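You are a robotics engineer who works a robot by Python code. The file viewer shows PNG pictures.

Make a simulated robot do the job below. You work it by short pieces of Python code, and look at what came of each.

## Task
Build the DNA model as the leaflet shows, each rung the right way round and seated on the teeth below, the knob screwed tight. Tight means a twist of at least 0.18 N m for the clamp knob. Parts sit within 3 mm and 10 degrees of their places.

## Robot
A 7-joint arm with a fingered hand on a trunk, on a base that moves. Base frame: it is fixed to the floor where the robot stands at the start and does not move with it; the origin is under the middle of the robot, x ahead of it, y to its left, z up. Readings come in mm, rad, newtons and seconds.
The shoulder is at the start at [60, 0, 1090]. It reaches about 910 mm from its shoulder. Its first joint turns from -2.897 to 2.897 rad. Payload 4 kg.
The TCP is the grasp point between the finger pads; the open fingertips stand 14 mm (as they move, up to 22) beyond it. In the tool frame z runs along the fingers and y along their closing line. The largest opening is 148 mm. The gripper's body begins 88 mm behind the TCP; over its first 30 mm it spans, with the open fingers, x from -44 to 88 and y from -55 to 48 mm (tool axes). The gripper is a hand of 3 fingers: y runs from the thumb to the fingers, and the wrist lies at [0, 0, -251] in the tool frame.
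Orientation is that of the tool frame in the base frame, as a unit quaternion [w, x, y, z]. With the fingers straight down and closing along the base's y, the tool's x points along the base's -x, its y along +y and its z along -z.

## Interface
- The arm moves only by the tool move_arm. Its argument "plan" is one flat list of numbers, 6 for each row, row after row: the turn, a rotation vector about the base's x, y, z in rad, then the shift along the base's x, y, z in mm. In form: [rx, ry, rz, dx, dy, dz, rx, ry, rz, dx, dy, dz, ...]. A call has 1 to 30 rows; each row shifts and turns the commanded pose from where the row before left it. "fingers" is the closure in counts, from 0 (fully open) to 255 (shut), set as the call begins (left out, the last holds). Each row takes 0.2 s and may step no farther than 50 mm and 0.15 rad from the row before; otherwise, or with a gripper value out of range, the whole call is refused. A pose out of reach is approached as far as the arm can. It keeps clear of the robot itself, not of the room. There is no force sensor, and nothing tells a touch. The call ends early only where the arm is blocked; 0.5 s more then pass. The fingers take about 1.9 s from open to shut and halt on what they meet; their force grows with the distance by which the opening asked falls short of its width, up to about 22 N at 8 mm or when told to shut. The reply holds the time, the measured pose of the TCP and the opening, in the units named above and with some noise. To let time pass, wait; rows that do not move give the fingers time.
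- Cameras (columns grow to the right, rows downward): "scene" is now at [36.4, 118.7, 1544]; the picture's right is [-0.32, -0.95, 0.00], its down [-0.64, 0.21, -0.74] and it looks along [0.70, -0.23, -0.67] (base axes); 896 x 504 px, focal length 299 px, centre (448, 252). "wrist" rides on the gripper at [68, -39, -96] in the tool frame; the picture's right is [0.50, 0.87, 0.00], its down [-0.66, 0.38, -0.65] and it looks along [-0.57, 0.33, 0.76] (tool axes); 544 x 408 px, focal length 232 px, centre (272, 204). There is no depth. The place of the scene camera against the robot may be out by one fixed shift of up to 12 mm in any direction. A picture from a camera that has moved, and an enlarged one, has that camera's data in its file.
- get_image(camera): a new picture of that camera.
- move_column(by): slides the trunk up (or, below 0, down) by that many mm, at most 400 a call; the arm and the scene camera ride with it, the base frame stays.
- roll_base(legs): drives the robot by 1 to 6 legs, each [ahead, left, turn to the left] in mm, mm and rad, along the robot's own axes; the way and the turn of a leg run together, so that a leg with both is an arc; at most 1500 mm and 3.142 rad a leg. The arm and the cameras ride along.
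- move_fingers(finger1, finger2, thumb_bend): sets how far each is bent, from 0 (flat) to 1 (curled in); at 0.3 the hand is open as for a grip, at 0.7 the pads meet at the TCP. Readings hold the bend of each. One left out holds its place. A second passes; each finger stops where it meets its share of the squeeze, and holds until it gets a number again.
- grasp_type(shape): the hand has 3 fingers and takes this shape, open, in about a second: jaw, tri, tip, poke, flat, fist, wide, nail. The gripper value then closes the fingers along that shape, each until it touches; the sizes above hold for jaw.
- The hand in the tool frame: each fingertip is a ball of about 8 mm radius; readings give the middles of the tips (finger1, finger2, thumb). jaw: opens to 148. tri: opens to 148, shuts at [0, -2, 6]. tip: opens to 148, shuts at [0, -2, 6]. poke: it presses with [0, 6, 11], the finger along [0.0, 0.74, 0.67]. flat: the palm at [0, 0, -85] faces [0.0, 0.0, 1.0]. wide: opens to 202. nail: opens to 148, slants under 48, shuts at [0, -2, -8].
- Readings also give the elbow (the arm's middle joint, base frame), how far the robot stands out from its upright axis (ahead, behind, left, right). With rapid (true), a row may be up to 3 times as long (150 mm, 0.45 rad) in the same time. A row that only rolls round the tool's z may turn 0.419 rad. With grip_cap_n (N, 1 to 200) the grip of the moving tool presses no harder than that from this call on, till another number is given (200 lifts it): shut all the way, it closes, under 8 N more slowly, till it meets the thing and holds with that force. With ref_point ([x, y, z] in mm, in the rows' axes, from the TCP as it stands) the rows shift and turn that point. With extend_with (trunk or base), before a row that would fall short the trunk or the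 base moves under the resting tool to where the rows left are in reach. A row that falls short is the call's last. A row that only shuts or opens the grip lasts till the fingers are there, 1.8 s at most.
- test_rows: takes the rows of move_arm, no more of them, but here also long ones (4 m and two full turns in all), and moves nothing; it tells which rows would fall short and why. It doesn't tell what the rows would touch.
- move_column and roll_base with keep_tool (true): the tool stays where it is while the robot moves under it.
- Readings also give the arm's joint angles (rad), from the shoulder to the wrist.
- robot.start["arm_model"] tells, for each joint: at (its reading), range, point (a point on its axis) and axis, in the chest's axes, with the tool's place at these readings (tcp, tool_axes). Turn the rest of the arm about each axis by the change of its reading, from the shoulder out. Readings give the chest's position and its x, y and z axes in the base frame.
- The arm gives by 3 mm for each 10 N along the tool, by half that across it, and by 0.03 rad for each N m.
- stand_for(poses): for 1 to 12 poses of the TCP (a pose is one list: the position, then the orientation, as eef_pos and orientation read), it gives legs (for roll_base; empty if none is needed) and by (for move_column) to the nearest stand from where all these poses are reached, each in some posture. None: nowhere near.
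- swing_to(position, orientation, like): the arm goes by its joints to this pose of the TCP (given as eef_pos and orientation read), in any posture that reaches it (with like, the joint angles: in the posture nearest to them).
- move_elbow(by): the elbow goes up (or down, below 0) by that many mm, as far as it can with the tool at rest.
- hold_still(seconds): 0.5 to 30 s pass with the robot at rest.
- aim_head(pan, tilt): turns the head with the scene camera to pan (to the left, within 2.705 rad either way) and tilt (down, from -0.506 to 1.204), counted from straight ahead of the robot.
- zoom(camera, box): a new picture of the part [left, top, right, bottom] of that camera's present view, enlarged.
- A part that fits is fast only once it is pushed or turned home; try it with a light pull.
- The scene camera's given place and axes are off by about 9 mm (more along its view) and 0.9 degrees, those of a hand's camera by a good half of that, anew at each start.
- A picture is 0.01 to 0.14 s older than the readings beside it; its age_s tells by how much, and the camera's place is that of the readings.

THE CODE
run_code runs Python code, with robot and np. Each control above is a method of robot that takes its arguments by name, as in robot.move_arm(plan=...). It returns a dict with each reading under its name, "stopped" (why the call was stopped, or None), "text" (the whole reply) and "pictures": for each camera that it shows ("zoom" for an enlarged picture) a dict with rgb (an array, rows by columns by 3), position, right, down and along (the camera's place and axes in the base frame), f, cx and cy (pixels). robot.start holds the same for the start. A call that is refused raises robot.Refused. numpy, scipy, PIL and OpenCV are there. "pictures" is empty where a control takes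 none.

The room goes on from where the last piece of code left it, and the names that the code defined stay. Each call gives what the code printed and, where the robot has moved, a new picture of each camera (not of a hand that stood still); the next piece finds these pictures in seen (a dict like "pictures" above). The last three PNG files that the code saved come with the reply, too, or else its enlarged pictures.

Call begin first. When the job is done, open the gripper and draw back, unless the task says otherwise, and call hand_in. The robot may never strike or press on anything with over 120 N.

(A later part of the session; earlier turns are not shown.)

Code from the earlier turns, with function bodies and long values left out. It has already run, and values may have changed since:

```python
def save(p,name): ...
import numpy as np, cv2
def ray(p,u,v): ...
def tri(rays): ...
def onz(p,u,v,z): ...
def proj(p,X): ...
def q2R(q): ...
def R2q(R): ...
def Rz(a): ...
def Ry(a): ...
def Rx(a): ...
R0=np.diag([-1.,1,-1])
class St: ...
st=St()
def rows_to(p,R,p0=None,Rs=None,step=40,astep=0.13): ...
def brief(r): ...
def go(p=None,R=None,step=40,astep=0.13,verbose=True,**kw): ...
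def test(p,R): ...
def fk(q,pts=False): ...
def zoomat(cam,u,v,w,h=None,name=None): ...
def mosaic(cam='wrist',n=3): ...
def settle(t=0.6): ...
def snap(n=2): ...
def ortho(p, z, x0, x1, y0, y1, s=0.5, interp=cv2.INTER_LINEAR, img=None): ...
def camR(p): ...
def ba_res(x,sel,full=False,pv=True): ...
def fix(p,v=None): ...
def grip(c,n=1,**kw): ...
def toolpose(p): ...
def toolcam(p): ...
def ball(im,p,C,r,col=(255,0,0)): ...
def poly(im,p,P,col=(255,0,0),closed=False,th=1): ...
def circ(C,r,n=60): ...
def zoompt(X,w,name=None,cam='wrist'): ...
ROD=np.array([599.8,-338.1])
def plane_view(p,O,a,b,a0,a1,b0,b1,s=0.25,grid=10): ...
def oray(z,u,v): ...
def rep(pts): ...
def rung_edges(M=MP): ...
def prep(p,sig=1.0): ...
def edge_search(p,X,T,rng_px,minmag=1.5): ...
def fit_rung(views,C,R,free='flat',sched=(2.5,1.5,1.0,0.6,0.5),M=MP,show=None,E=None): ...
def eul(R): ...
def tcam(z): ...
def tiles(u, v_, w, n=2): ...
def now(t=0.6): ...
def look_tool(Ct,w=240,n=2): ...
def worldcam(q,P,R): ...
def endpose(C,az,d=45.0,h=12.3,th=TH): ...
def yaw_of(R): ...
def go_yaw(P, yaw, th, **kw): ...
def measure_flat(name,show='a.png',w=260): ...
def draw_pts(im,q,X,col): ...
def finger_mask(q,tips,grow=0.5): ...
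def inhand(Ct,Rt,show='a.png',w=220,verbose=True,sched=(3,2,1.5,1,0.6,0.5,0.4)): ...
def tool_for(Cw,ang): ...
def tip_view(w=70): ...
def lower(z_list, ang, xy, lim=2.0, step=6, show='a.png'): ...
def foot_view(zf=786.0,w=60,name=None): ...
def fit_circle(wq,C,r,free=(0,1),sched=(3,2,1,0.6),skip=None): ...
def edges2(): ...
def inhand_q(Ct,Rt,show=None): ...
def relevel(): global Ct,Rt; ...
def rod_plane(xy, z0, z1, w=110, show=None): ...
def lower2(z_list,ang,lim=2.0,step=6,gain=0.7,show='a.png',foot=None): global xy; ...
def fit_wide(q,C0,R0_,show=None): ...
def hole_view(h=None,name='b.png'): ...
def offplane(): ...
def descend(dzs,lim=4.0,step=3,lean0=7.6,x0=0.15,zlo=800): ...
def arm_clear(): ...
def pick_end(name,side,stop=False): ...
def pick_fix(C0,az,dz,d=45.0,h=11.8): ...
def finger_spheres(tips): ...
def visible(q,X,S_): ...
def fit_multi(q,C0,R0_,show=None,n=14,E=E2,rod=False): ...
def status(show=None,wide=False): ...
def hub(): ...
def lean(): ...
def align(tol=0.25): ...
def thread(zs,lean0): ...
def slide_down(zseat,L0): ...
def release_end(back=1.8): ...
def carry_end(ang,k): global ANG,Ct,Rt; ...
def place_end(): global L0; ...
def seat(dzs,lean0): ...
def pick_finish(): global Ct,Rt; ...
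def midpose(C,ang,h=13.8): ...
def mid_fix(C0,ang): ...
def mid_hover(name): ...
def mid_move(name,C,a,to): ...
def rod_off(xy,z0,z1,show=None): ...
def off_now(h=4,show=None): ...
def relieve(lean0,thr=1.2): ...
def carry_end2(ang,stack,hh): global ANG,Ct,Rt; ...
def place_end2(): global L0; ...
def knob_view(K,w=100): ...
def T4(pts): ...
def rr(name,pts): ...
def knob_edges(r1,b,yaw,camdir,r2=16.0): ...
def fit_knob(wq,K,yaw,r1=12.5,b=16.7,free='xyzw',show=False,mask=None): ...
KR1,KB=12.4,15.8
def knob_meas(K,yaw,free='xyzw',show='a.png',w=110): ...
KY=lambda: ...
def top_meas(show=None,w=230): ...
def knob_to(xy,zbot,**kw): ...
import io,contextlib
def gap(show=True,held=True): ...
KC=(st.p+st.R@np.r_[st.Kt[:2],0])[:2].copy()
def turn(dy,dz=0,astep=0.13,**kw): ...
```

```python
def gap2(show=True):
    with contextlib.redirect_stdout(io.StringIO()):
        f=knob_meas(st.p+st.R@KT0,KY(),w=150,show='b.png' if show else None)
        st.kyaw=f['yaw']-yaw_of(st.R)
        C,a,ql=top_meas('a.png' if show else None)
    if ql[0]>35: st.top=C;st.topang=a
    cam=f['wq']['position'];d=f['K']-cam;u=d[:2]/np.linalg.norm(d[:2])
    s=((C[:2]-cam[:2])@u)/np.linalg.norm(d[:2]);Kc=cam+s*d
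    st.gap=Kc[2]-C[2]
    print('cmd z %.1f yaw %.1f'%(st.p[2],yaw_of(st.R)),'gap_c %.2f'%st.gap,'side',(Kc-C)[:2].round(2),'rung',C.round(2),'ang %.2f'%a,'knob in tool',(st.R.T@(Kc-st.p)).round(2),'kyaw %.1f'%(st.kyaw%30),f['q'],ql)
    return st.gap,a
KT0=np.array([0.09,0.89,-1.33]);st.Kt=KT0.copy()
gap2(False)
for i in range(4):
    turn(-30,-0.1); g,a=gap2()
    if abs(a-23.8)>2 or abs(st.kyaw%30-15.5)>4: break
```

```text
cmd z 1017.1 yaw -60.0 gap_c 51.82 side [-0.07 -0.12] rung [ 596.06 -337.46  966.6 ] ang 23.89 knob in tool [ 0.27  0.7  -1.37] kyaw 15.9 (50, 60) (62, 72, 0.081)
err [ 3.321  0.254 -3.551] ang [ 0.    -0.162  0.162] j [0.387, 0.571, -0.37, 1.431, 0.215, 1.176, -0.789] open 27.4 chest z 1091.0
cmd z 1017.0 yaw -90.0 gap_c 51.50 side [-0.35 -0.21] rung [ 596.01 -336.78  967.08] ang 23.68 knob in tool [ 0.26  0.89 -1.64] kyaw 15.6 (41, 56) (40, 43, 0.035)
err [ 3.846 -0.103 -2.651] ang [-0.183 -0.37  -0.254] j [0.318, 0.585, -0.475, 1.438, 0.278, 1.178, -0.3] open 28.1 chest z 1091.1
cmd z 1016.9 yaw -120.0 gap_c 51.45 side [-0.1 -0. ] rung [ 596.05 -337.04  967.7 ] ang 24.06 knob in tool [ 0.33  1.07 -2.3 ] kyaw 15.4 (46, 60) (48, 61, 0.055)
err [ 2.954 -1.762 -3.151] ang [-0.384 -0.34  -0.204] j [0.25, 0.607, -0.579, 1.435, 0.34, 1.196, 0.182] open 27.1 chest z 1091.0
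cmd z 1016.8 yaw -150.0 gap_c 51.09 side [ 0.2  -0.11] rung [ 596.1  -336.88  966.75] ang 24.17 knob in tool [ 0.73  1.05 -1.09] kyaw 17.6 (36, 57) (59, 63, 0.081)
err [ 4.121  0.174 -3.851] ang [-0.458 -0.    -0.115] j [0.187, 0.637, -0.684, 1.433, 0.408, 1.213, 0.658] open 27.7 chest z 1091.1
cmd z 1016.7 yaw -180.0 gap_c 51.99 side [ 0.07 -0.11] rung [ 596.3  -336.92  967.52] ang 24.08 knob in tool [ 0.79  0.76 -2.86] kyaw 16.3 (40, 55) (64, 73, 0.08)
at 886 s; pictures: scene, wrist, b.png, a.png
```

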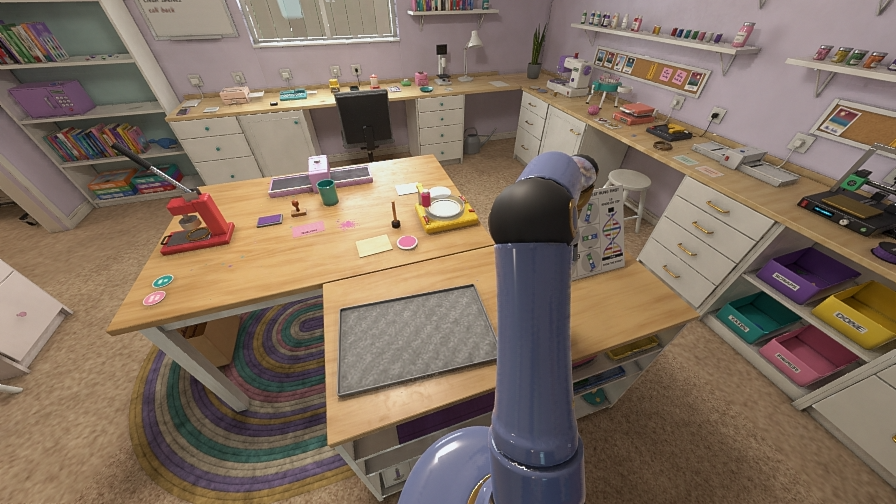

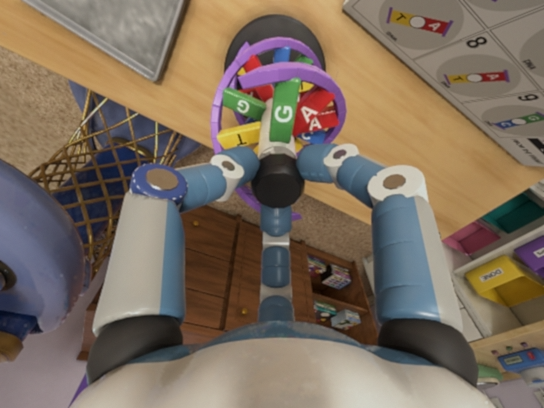

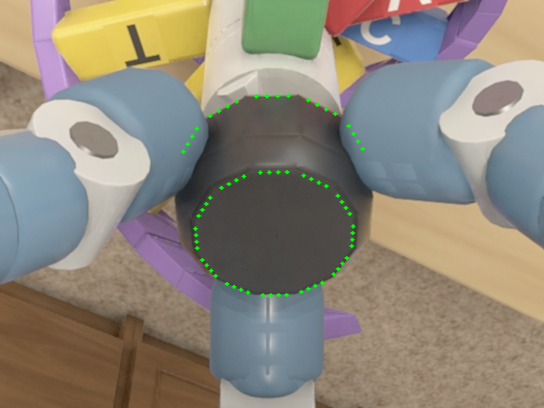

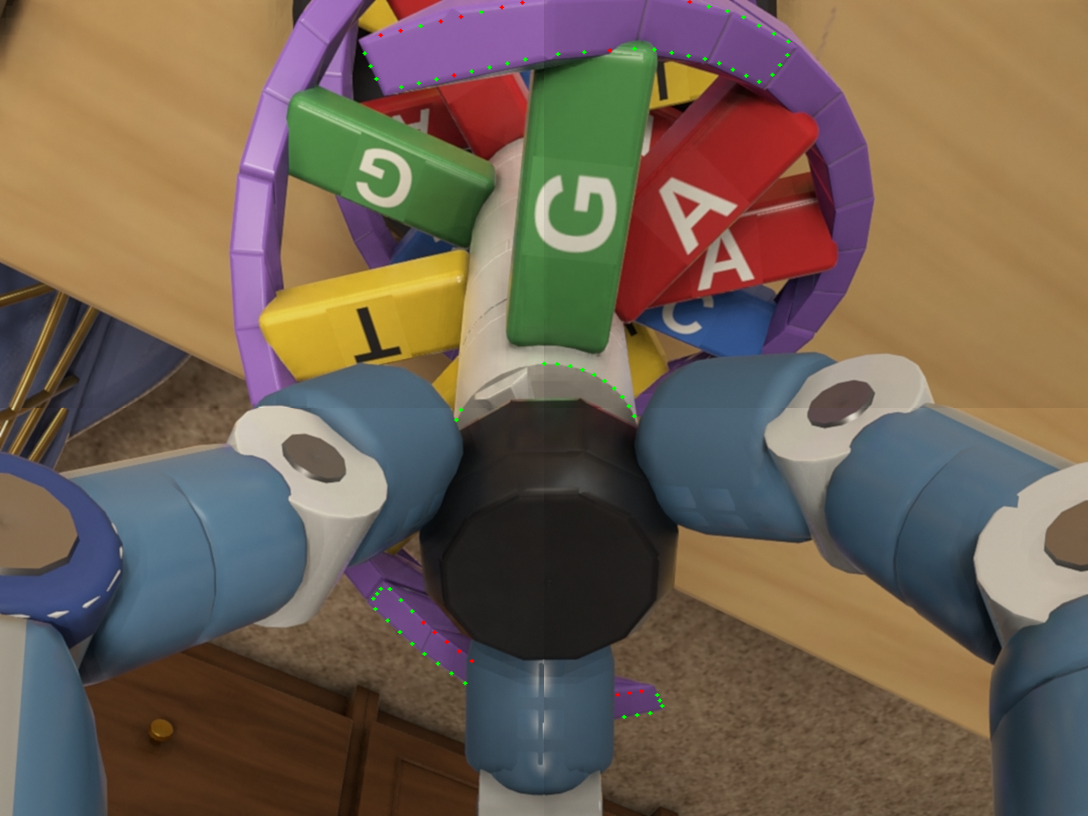

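```python
st.yaw=-180.
def turn(dy,dz=0,astep=0.13,**kw):
    st.yaw+=dy; R=Rz(st.yaw)@R0
    p=np.r_[KC,st.p[2]+dz]-R@np.r_[KT0[:2],0]
    return go(p,R,astep=astep,**kw)
for i in range(4):
    turn(-30,-0.1); g,a=gap2()
    if abs(a-23.9)>2 or abs(st.kyaw%30-16)>4: break
```

```text
err [ 4.064  0.348 -3.751] ang [-0.111  0.03   0.093] j [0.129, 0.672, -0.785, 1.429, 0.48, 1.237, 1.129] open 26.9 chest z 1091.1
cmd z 1016.6 yaw -210.0 gap_c 51.29 side [-0.01  0.34] rung [ 595.7  -337.53  966.32] ang 23.92 knob in tool [ 0.13  0.9  -1.06] kyaw 16.5 (39, 50) (58, 65, 0.059)
err [ 3.305 -1.259 -4.551] ang [-0.042  0.157 -0.414] j [0.063, 0.726, -0.922, 1.422, 0.583, 1.279, 1.595] open 27.4 chest z 1091.5
cmd z 1016.5 yaw -240.0 gap_c 51.84 side [-0.17 -0.31] rung [ 595.58 -337.01  965.74] ang 24.04 knob in tool [ 0.1   1.19 -1.12] kyaw 17.3 (38, 56) (76, 79, 0.051)
err [ 3.241 -1.126 -4.451] ang [-0.081  0.243 -0.162] j [0.021, 0.773, -1.018, 1.421, 0.66, 1.314, 2.07] open 27.4 chest z 1091.5
cmd z 1016.4 yaw -270.0 gap_c 50.65 side [-0.16 -0.1 ] rung [ 596.   -337.94  967.86] ang 23.22 knob in tool [ 0.97  0.72 -2.16] kyaw 16.8 (43, 59) (35, 38, 0.076)
err [ 2.815 -0.669 -3.051] ang [ 0.     0.    -0.098] j [-0.017, 0.82, -1.112, 1.421, 0.737, 1.351, 2.543] open 27.0 chest z 1091.5
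cmd z 1016.3 yaw 60.0 gap_c 50.32 side [0.02 0.  ] rung [ 595.89 -337.59  967.21] ang 23.78 knob in tool [ 0.33  0.47 -1.28] kyaw 16.9 (41, 57) (48, 57, 0.094)
at 894 s; pictures: scene, wrist, b.png, a.png
```

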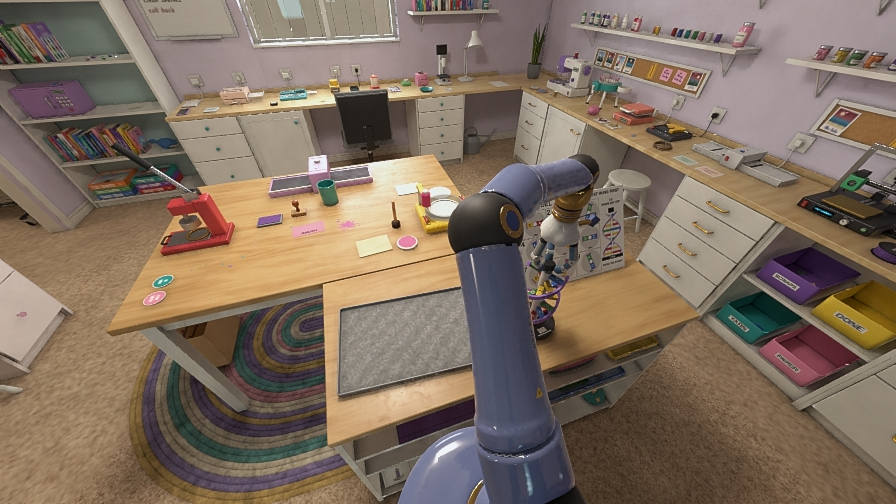

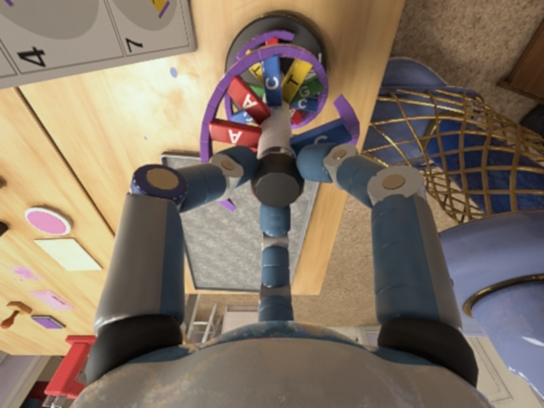

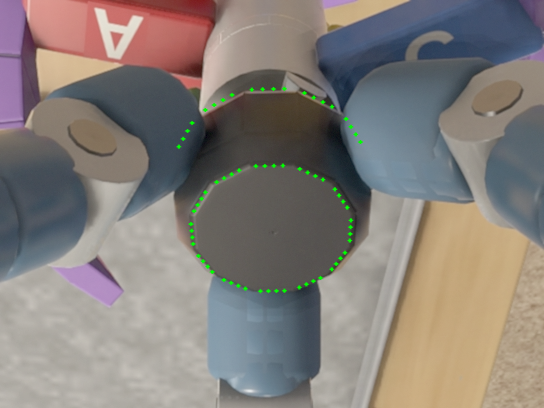

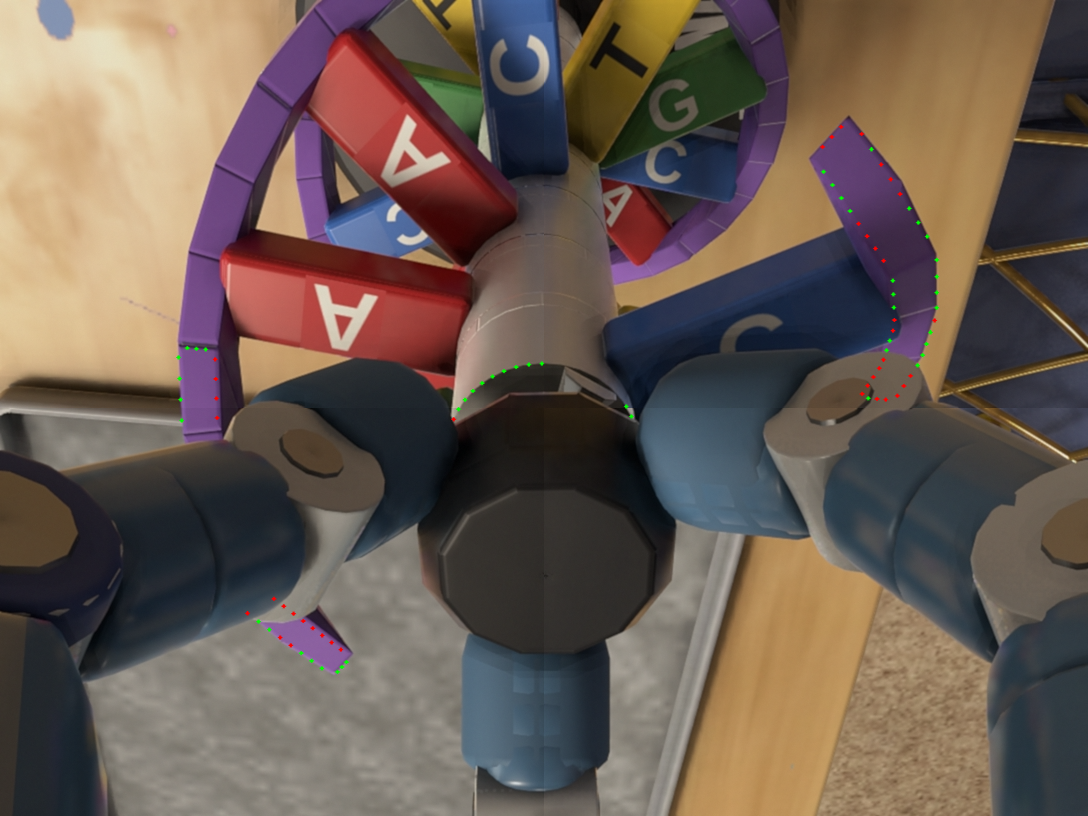

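```python
r=go(st.p+[0,0,1.5])
r=grip(175,n=4); print(r['opening'],r['fingertips'])
st.tips=np.array(r['fingertips'],float)
gap2()
q=zoompt(np.r_[ROD,985],40,name='c.png',cam='scene')
```

```text
err [ 3.115 -0.869 -4.051] ang [0.099 0.057 0.101] j [-0.016, 0.82, -1.11, 1.417, 0.735, 1.353, 2.543] open 26.1 chest z 1091.4
45.8 [[27.0, 14.3, 5.4], [-27.2, 16.1, 6.4], [-0.7, -31.0, 5.9]]
cmd z 1017.8 yaw 60.0 gap_c 50.64 side [-0.25 -0.01] rung [ 595.4  -337.55  967.77] ang 24.12 knob in tool [ 0.69  1.14 -0.67] kyaw 16.3 (44, 60) (42, 49, 0.077)
at 897 s; pictures: scene, wrist, b.png, a.png, c.png
```

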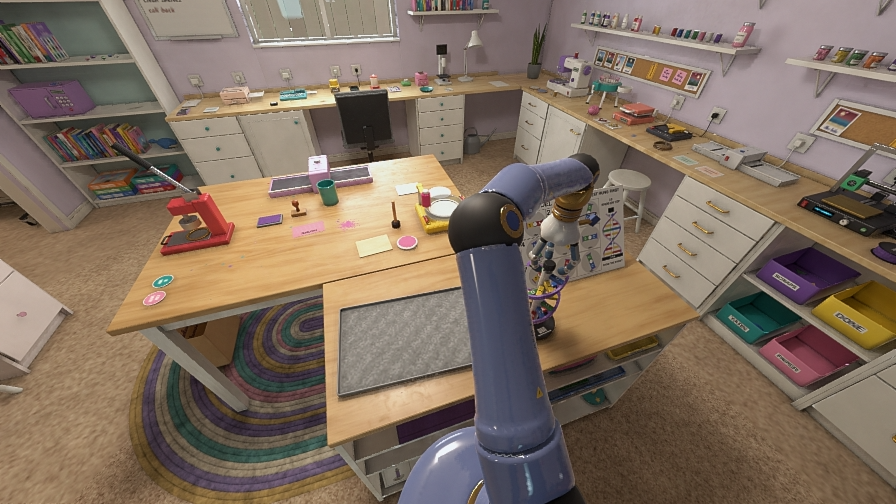

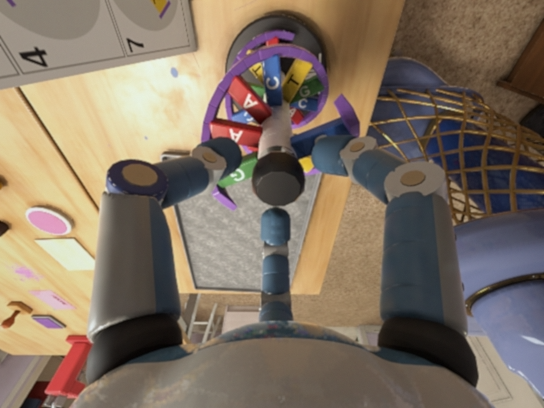

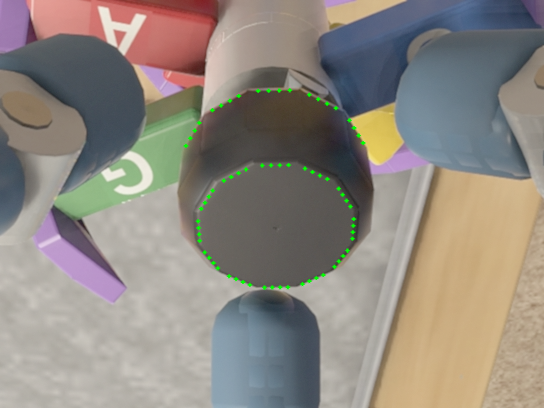

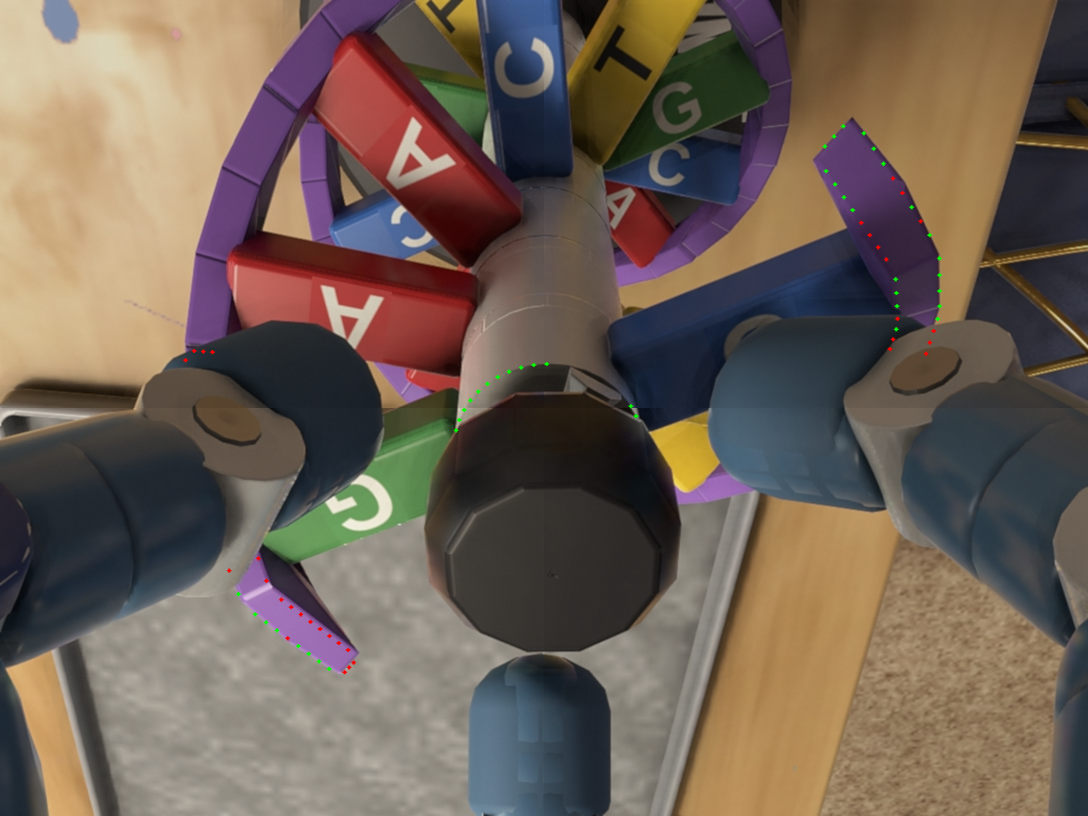

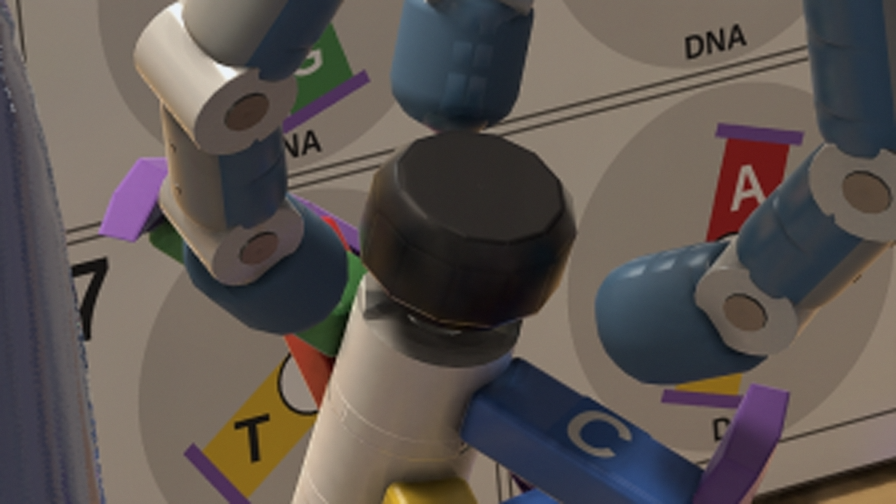

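```python
for i in range(3): turn(100,0,astep=0.2)
print(st.yaw)
gap2()
```

```text
err [ 3.611  0.497 -3.751] ang [-0.451  0.08   0.19 ] j [0.145, 0.656, -0.754, 1.429, 0.452, 1.23, 0.976] open 45.8 chest z 1090.6
err [ 3.523 -0.302 -4.751] ang [-0.176 -0.147  0.096] j [0.374, 0.571, -0.386, 1.436, 0.222, 1.171, -0.616] open 45.8 chest z 1090.8
err [ 3.041 -1.546 -3.951] ang [ 0.229 -0.115  0.   ] j [0.637, 0.553, -0.002, 1.419, 0.005, 1.169, -2.213] open 45.8 chest z 1090.8
0.0
cmd z 1017.8 yaw 0.0 gap_c 50.78 side [-0.17  0.28] rung [ 595.79 -336.63  967.14] ang 23.93 knob in tool [ 0.14  1.7  -0.17] kyaw 16.4 (54, 68) (63, 71, 0.079)
at 904 s; pictures: scene, wrist, b.png, a.png
```

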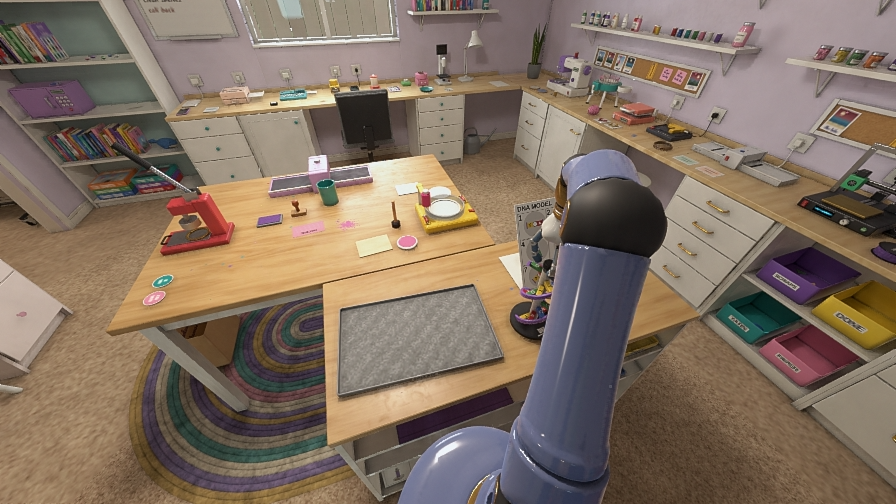

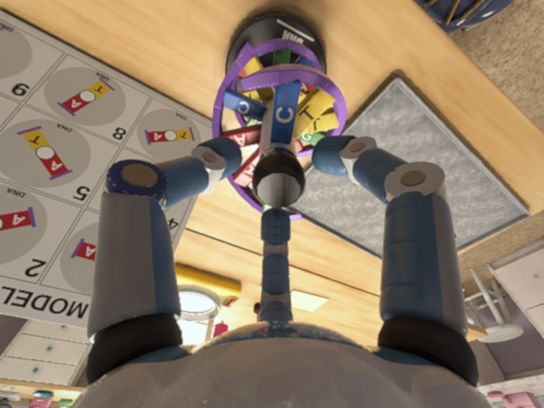

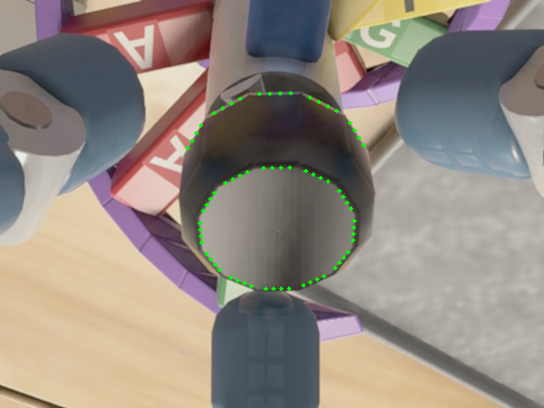

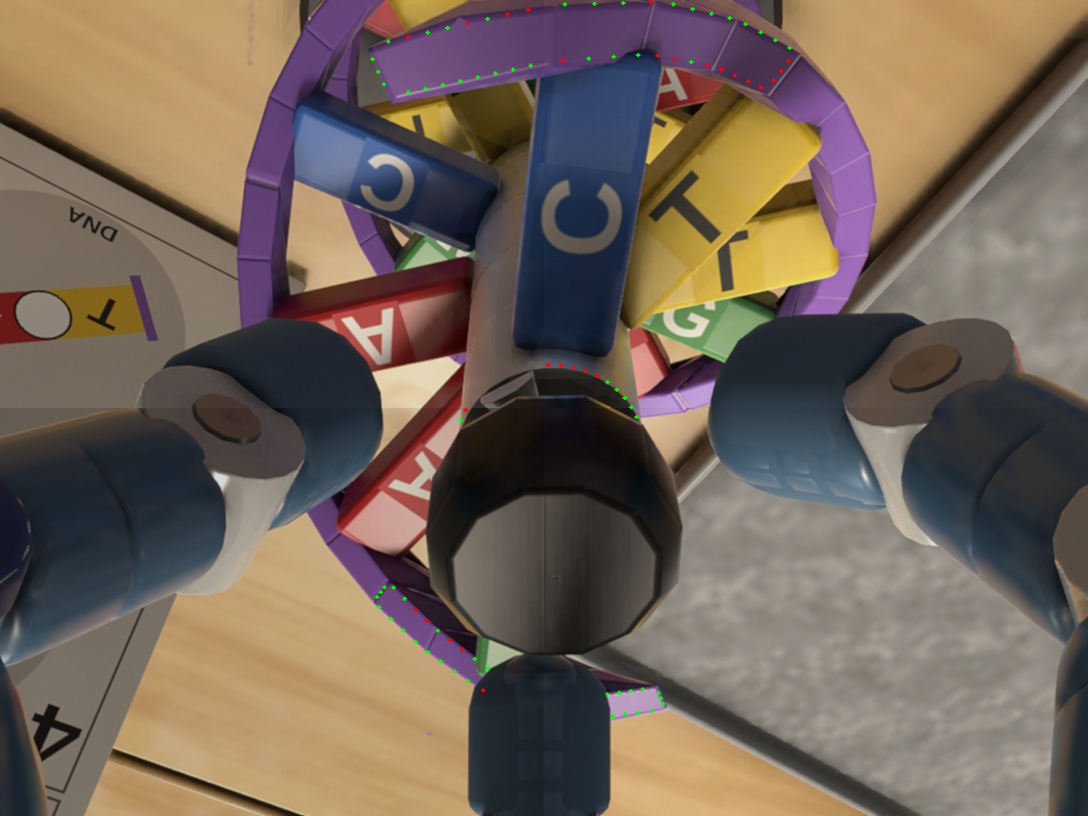

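```python
print(KR1,KB)
KC=np.array([595.8,-336.9])
turn(0,-2.0)
r=grip(255,n=4,grip_cap_n=8); r=settle(0.6); print(r['opening'],r['fingertips'])
st.tips=np.array(r['fingertips'],float)
KT0=np.array([0.09,0.89,-2.0]);st.Kt=KT0.copy()
g,a0=gap2(False)
k0=st.kyaw%30
for i in range(5):
    turn(-30,-0.15); g,a=gap2()
    if abs(a-23.9)>2 or abs(st.kyaw%30-k0)>3: break
```

```text
12.4 15.8
err [ 3.91  -1.81  -4.151] ang [ 0.115 -0.115 -0.229] j [0.637, 0.555, -0.002, 1.421, 0.005, 1.166, -2.208] open 45.8 chest z 1090.8
26.1 [[19.0, 11.4, 5.8], [-18.5, 10.9, 6.1], [0.4, -20.0, 6.1]]
cmd z 1015.8 yaw 0.0 gap_c 51.10 side [ 0.   -0.01] rung [ 596.31 -335.83  965.67] ang 24.04 knob in tool [-0.42  1.96 -1.02] kyaw 16.6 (47, 59) (62, 70, 0.083)
err [ 2.767 -0.484 -3.401] ang [ 0.022 -0.362  0.093] j [0.538, 0.553, -0.147, 1.433, 0.089, 1.157, -1.747] open 26.3 chest z 1090.6
cmd z 1015.6 yaw -30.0 gap_c 50.60 side [ 0.01 -0.23] rung [ 596.44 -335.97  966.09] ang 23.75 knob in tool [-0.13  1.82 -1.09] kyaw 17.2 (48, 60) (65, 69, 0.065)
err [ 1.826 -0.577 -2.951] ang [-0.328 -0.34   0.254] j [0.464, 0.552, -0.25, 1.443, 0.143, 1.155, -1.262] open 27.1 chest z 1090.5
cmd z 1015.5 yaw -60.0 gap_c 50.65 side [-0.07 -0.14] rung [ 596.01 -336.82  966.39] ang 23.76 knob in tool [-0.03  0.98 -1.59] kyaw 15.3 (48, 58) (59, 74, 0.108)
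err [ 3.39  -0.51  -3.901] ang [-0.243 -0.567 -0.324] j [0.393, 0.562, -0.353, 1.447, 0.202, 1.159, -0.77] open 27.4 chest z 1090.6
cmd z 1015.3 yaw -90.0 gap_c 50.20 side [-0.38 -0.23] rung [ 595.88 -336.14  968.12] ang 24.96 knob in tool [ 0.62  0.59 -3.02] kyaw 17.4 (42, 56) (36, 37, 0.053)
err [ 3.416  0.333 -2.951] ang [-0.37   0.183  0.001] j [0.326, 0.585, -0.457, 1.436, 0.262, 1.178, -0.29] open 27.0 chest z 1090.6
cmd z 1015.2 yaw -120.0 gap_c 50.57 side [-0.37 -0.01] rung [ 596.5  -336.62  966.95] ang 23.60 knob in tool [ 0.49  1.04 -2.37] kyaw 16.7 (47, 60) (53, 63, 0.049)
err [ 3.423  0.174 -3.601] ang [-0.421  0.243 -0.204] j [0.257, 0.606, -0.562, 1.435, 0.325, 1.194, 0.194] open 27.1 chest z 1090.6
cmd z 1015.0 yaw -150.0 gap_c 51.00 side [-0.26  0.14] rung [ 596.63 -337.12  966.67] ang 24.28 knob in tool [ 0.54  1.24 -2.66] kyaw 18.1 (37, 52) (60, 64, 0.076)
at 917 s; pictures: scene, wrist, b.png, a.png
```

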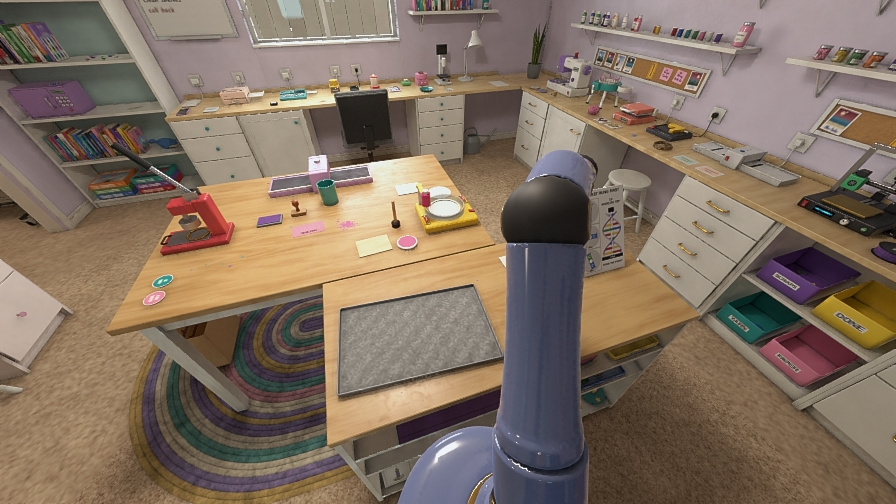

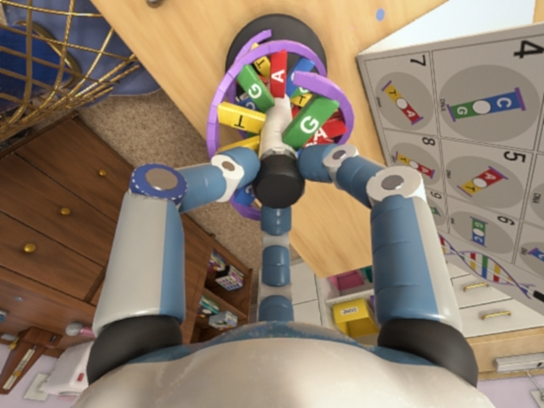

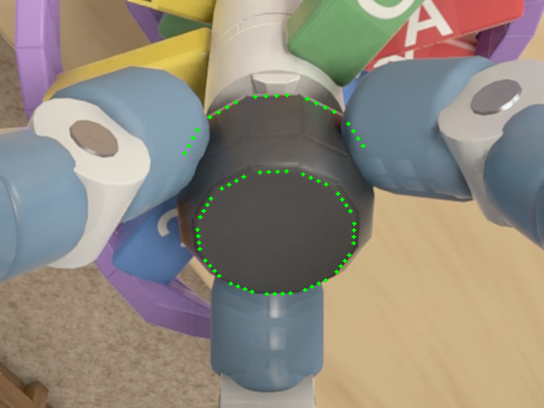

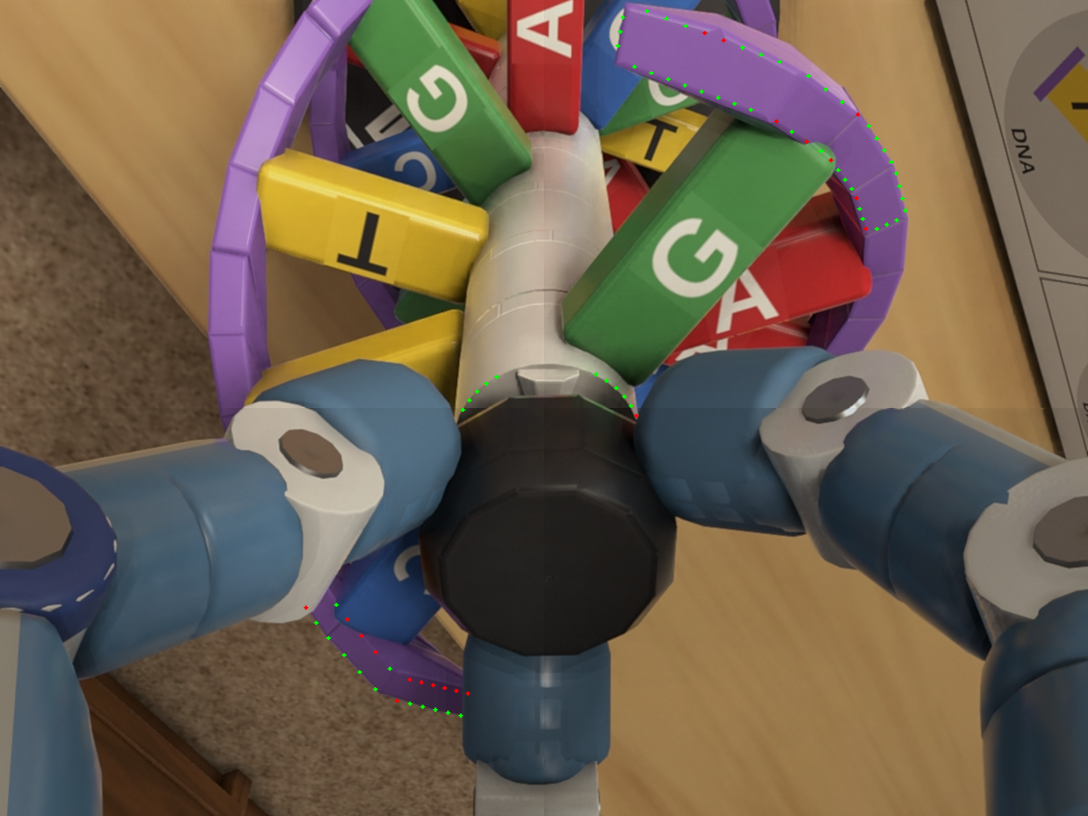

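```python
for i in range(5):
    turn(-30,-0.15); g,a=gap2()
    if abs(a-23.9)>2 or abs(st.kyaw%30-k0)>3.5: break
q=zoompt(np.r_[ROD,985],40,name='c.png',cam='scene')
```

```text
err [ 2.79  -0.39  -2.651] ang [-0.458  0.115 -0.229] j [0.173, 0.639, -0.698, 1.442, 0.415, 1.208, 0.654] open 27.1 chest z 1091.3
cmd z 1014.9 yaw -180.0 gap_c 50.37 side [ 0.07 -0.11] rung [ 595.5  -337.71  965.14] ang 23.98 knob in tool [-0.14  1.82 -0.65] kyaw 17.7 (41, 51) (59, 69, 0.061)
err [ 2.633 -0.516 -2.501] ang [-0.192  0.17  -0.49 ] j [0.117, 0.675, -0.801, 1.433, 0.49, 1.239, 1.134] open 27.1 chest z 1091.2
cmd z 1014.7 yaw -210.0 gap_c 50.40 side [-0.01  0.29] rung [ 595.37 -337.78  965.05] ang 24.16 knob in tool [ 0.    1.62 -0.75] kyaw 17.7 (38, 53) (64, 67, 0.06)
err [ 3.074  0.377 -3.351] ang [ 0.115  0.198 -0.101] j [0.07, 0.721, -0.901, 1.422, 0.567, 1.274, 1.606] open 25.3 chest z 1091.2
cmd z 1014.6 yaw -240.0 gap_c 50.50 side [-0.16 -0.32] rung [ 595.7  -337.62  966.07] ang 23.59 knob in tool [ 0.86  1.63 -2.02] kyaw 18.2 (38, 53) (69, 78, 0.087)
err [ 3.21   0.31  -3.301] ang [-0.081  0.243 -0.486] j [0.016, 0.773, -1.021, 1.421, 0.66, 1.316, 2.075] open 25.3 chest z 1089.2
cmd z 1014.4 yaw -270.0 gap_c 49.76 side [-0.29 -0.19] rung [ 595.24 -337.61  966.27] ang 22.75 knob in tool [ 0.99  1.74 -1.63] kyaw 17.7 (38, 59) (37, 38, 0.033)
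err [ 3.084 -1.133 -0.651] ang [-0.156  0.042 -0.155] j [-0.019, 0.822, -1.115, 1.421, 0.738, 1.351, 2.546] open 25.1 chest z 1089.2
cmd z 1014.3 yaw 60.0 gap_c 49.82 side [-0.28 -0.01] rung [ 595.41 -337.22  966.35] ang 23.53 knob in tool [ 0.71  1.3  -1.92] kyaw 17.0 (39, 52) (50, 53, 0.093)
at 927 s; pictures: scene, wrist, b.png, a.png, c.png
```

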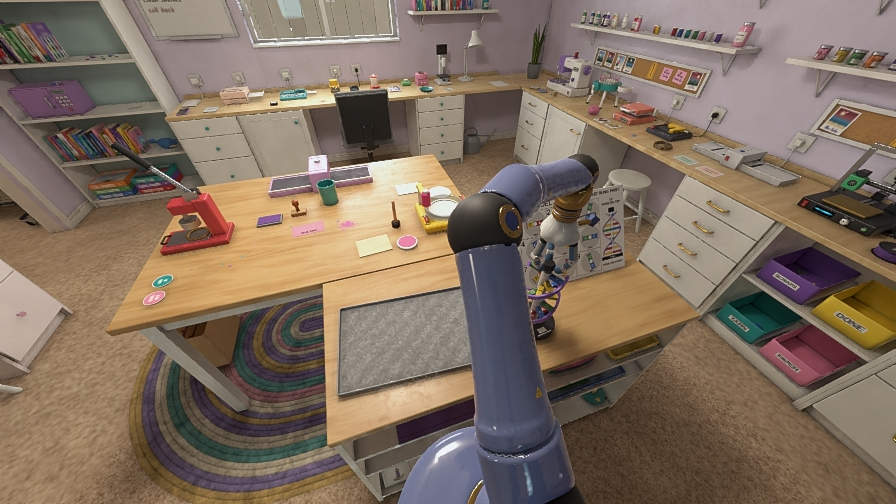

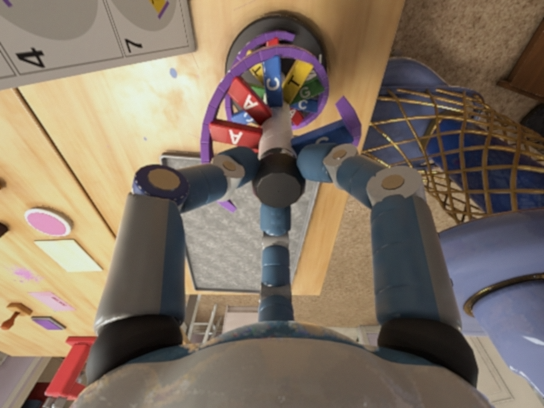

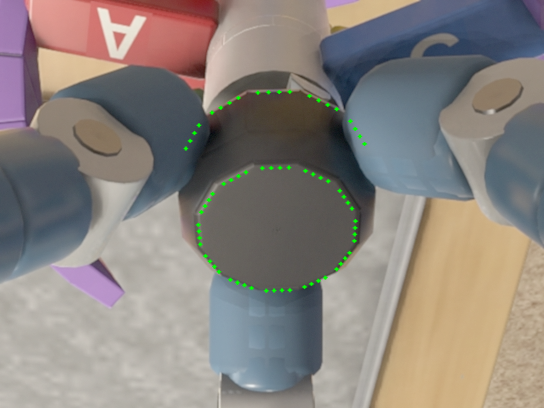

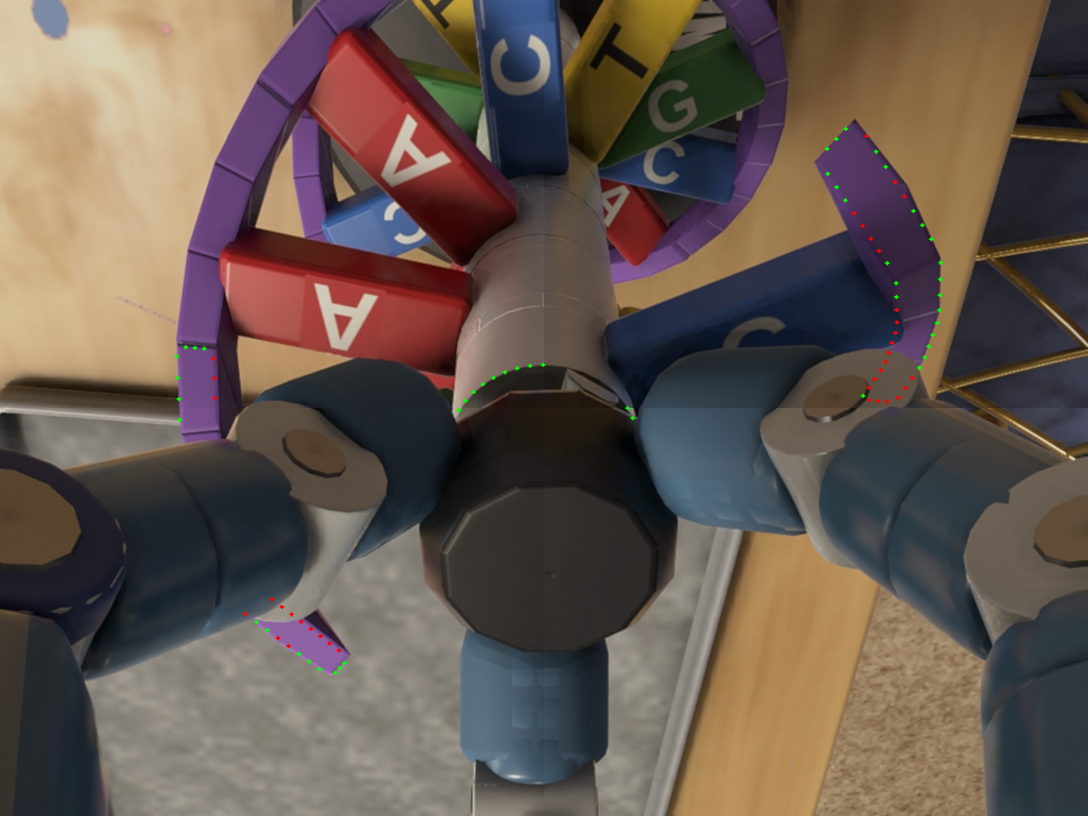

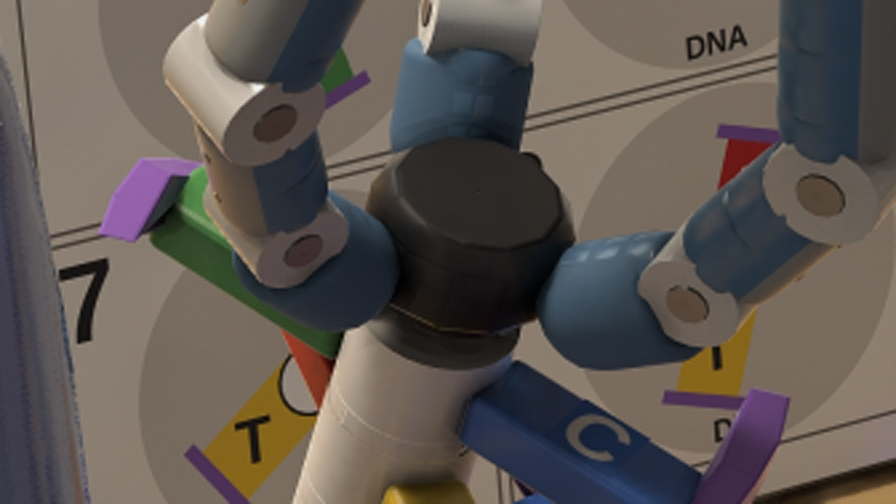

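```python
r=grip(175,n=4); st.tips=np.array(r['fingertips'],float)
r=go(st.p+[0,0,1.0])
gap2(False)
q1=zoompt(np.r_[ROD,992],25,name='d.png',cam='scene')
for i in range(3): turn(100,0,astep=0.2)
print(st.yaw)
gap2()
```

```text
err [ 2.984 -0.933 -3.451] ang [-0.057  0.099 -0.098] j [-0.017, 0.822, -1.114, 1.417, 0.737, 1.354, 2.546] open 47.3 chest z 1089.2
cmd z 1015.3 yaw 60.0 gap_c 49.57 side [-0.31 -0.01] rung [ 595.03 -337.    966.79] ang 23.69 knob in tool [ 0.73  1.78 -1.1 ] kyaw 17.3 (44, 60) (39, 47, 0.064)
err [ 2.88  -1.967 -3.151] ang [-0.319  0.173  0.19 ] j [0.145, 0.661, -0.754, 1.428, 0.454, 1.23, 0.974] open 47.3 chest z 1089.7
err [ 2.692  0.534 -1.851] ang [-0.102 -0.235  0.183] j [0.374, 0.571, -0.387, 1.438, 0.225, 1.171, -0.62] open 47.3 chest z 1089.5
err [ 3.61  -0.21  -2.851] ang [0.229 0.    0.229] j [0.634, 0.555, -0.003, 1.419, 0.005, 1.171, -2.213] open 47.3 chest z 1089.5
0.0
cmd z 1015.3 yaw 0.0 gap_c 49.37 side [-0.02  0.03] rung [ 595.83 -336.02  964.51] ang 22.94 knob in tool [0.08 1.8  1.37] kyaw 17.2 (54, 68) (65, 72, 0.07)
at 937 s; pictures: scene, wrist, d.png, b.png, a.png
```

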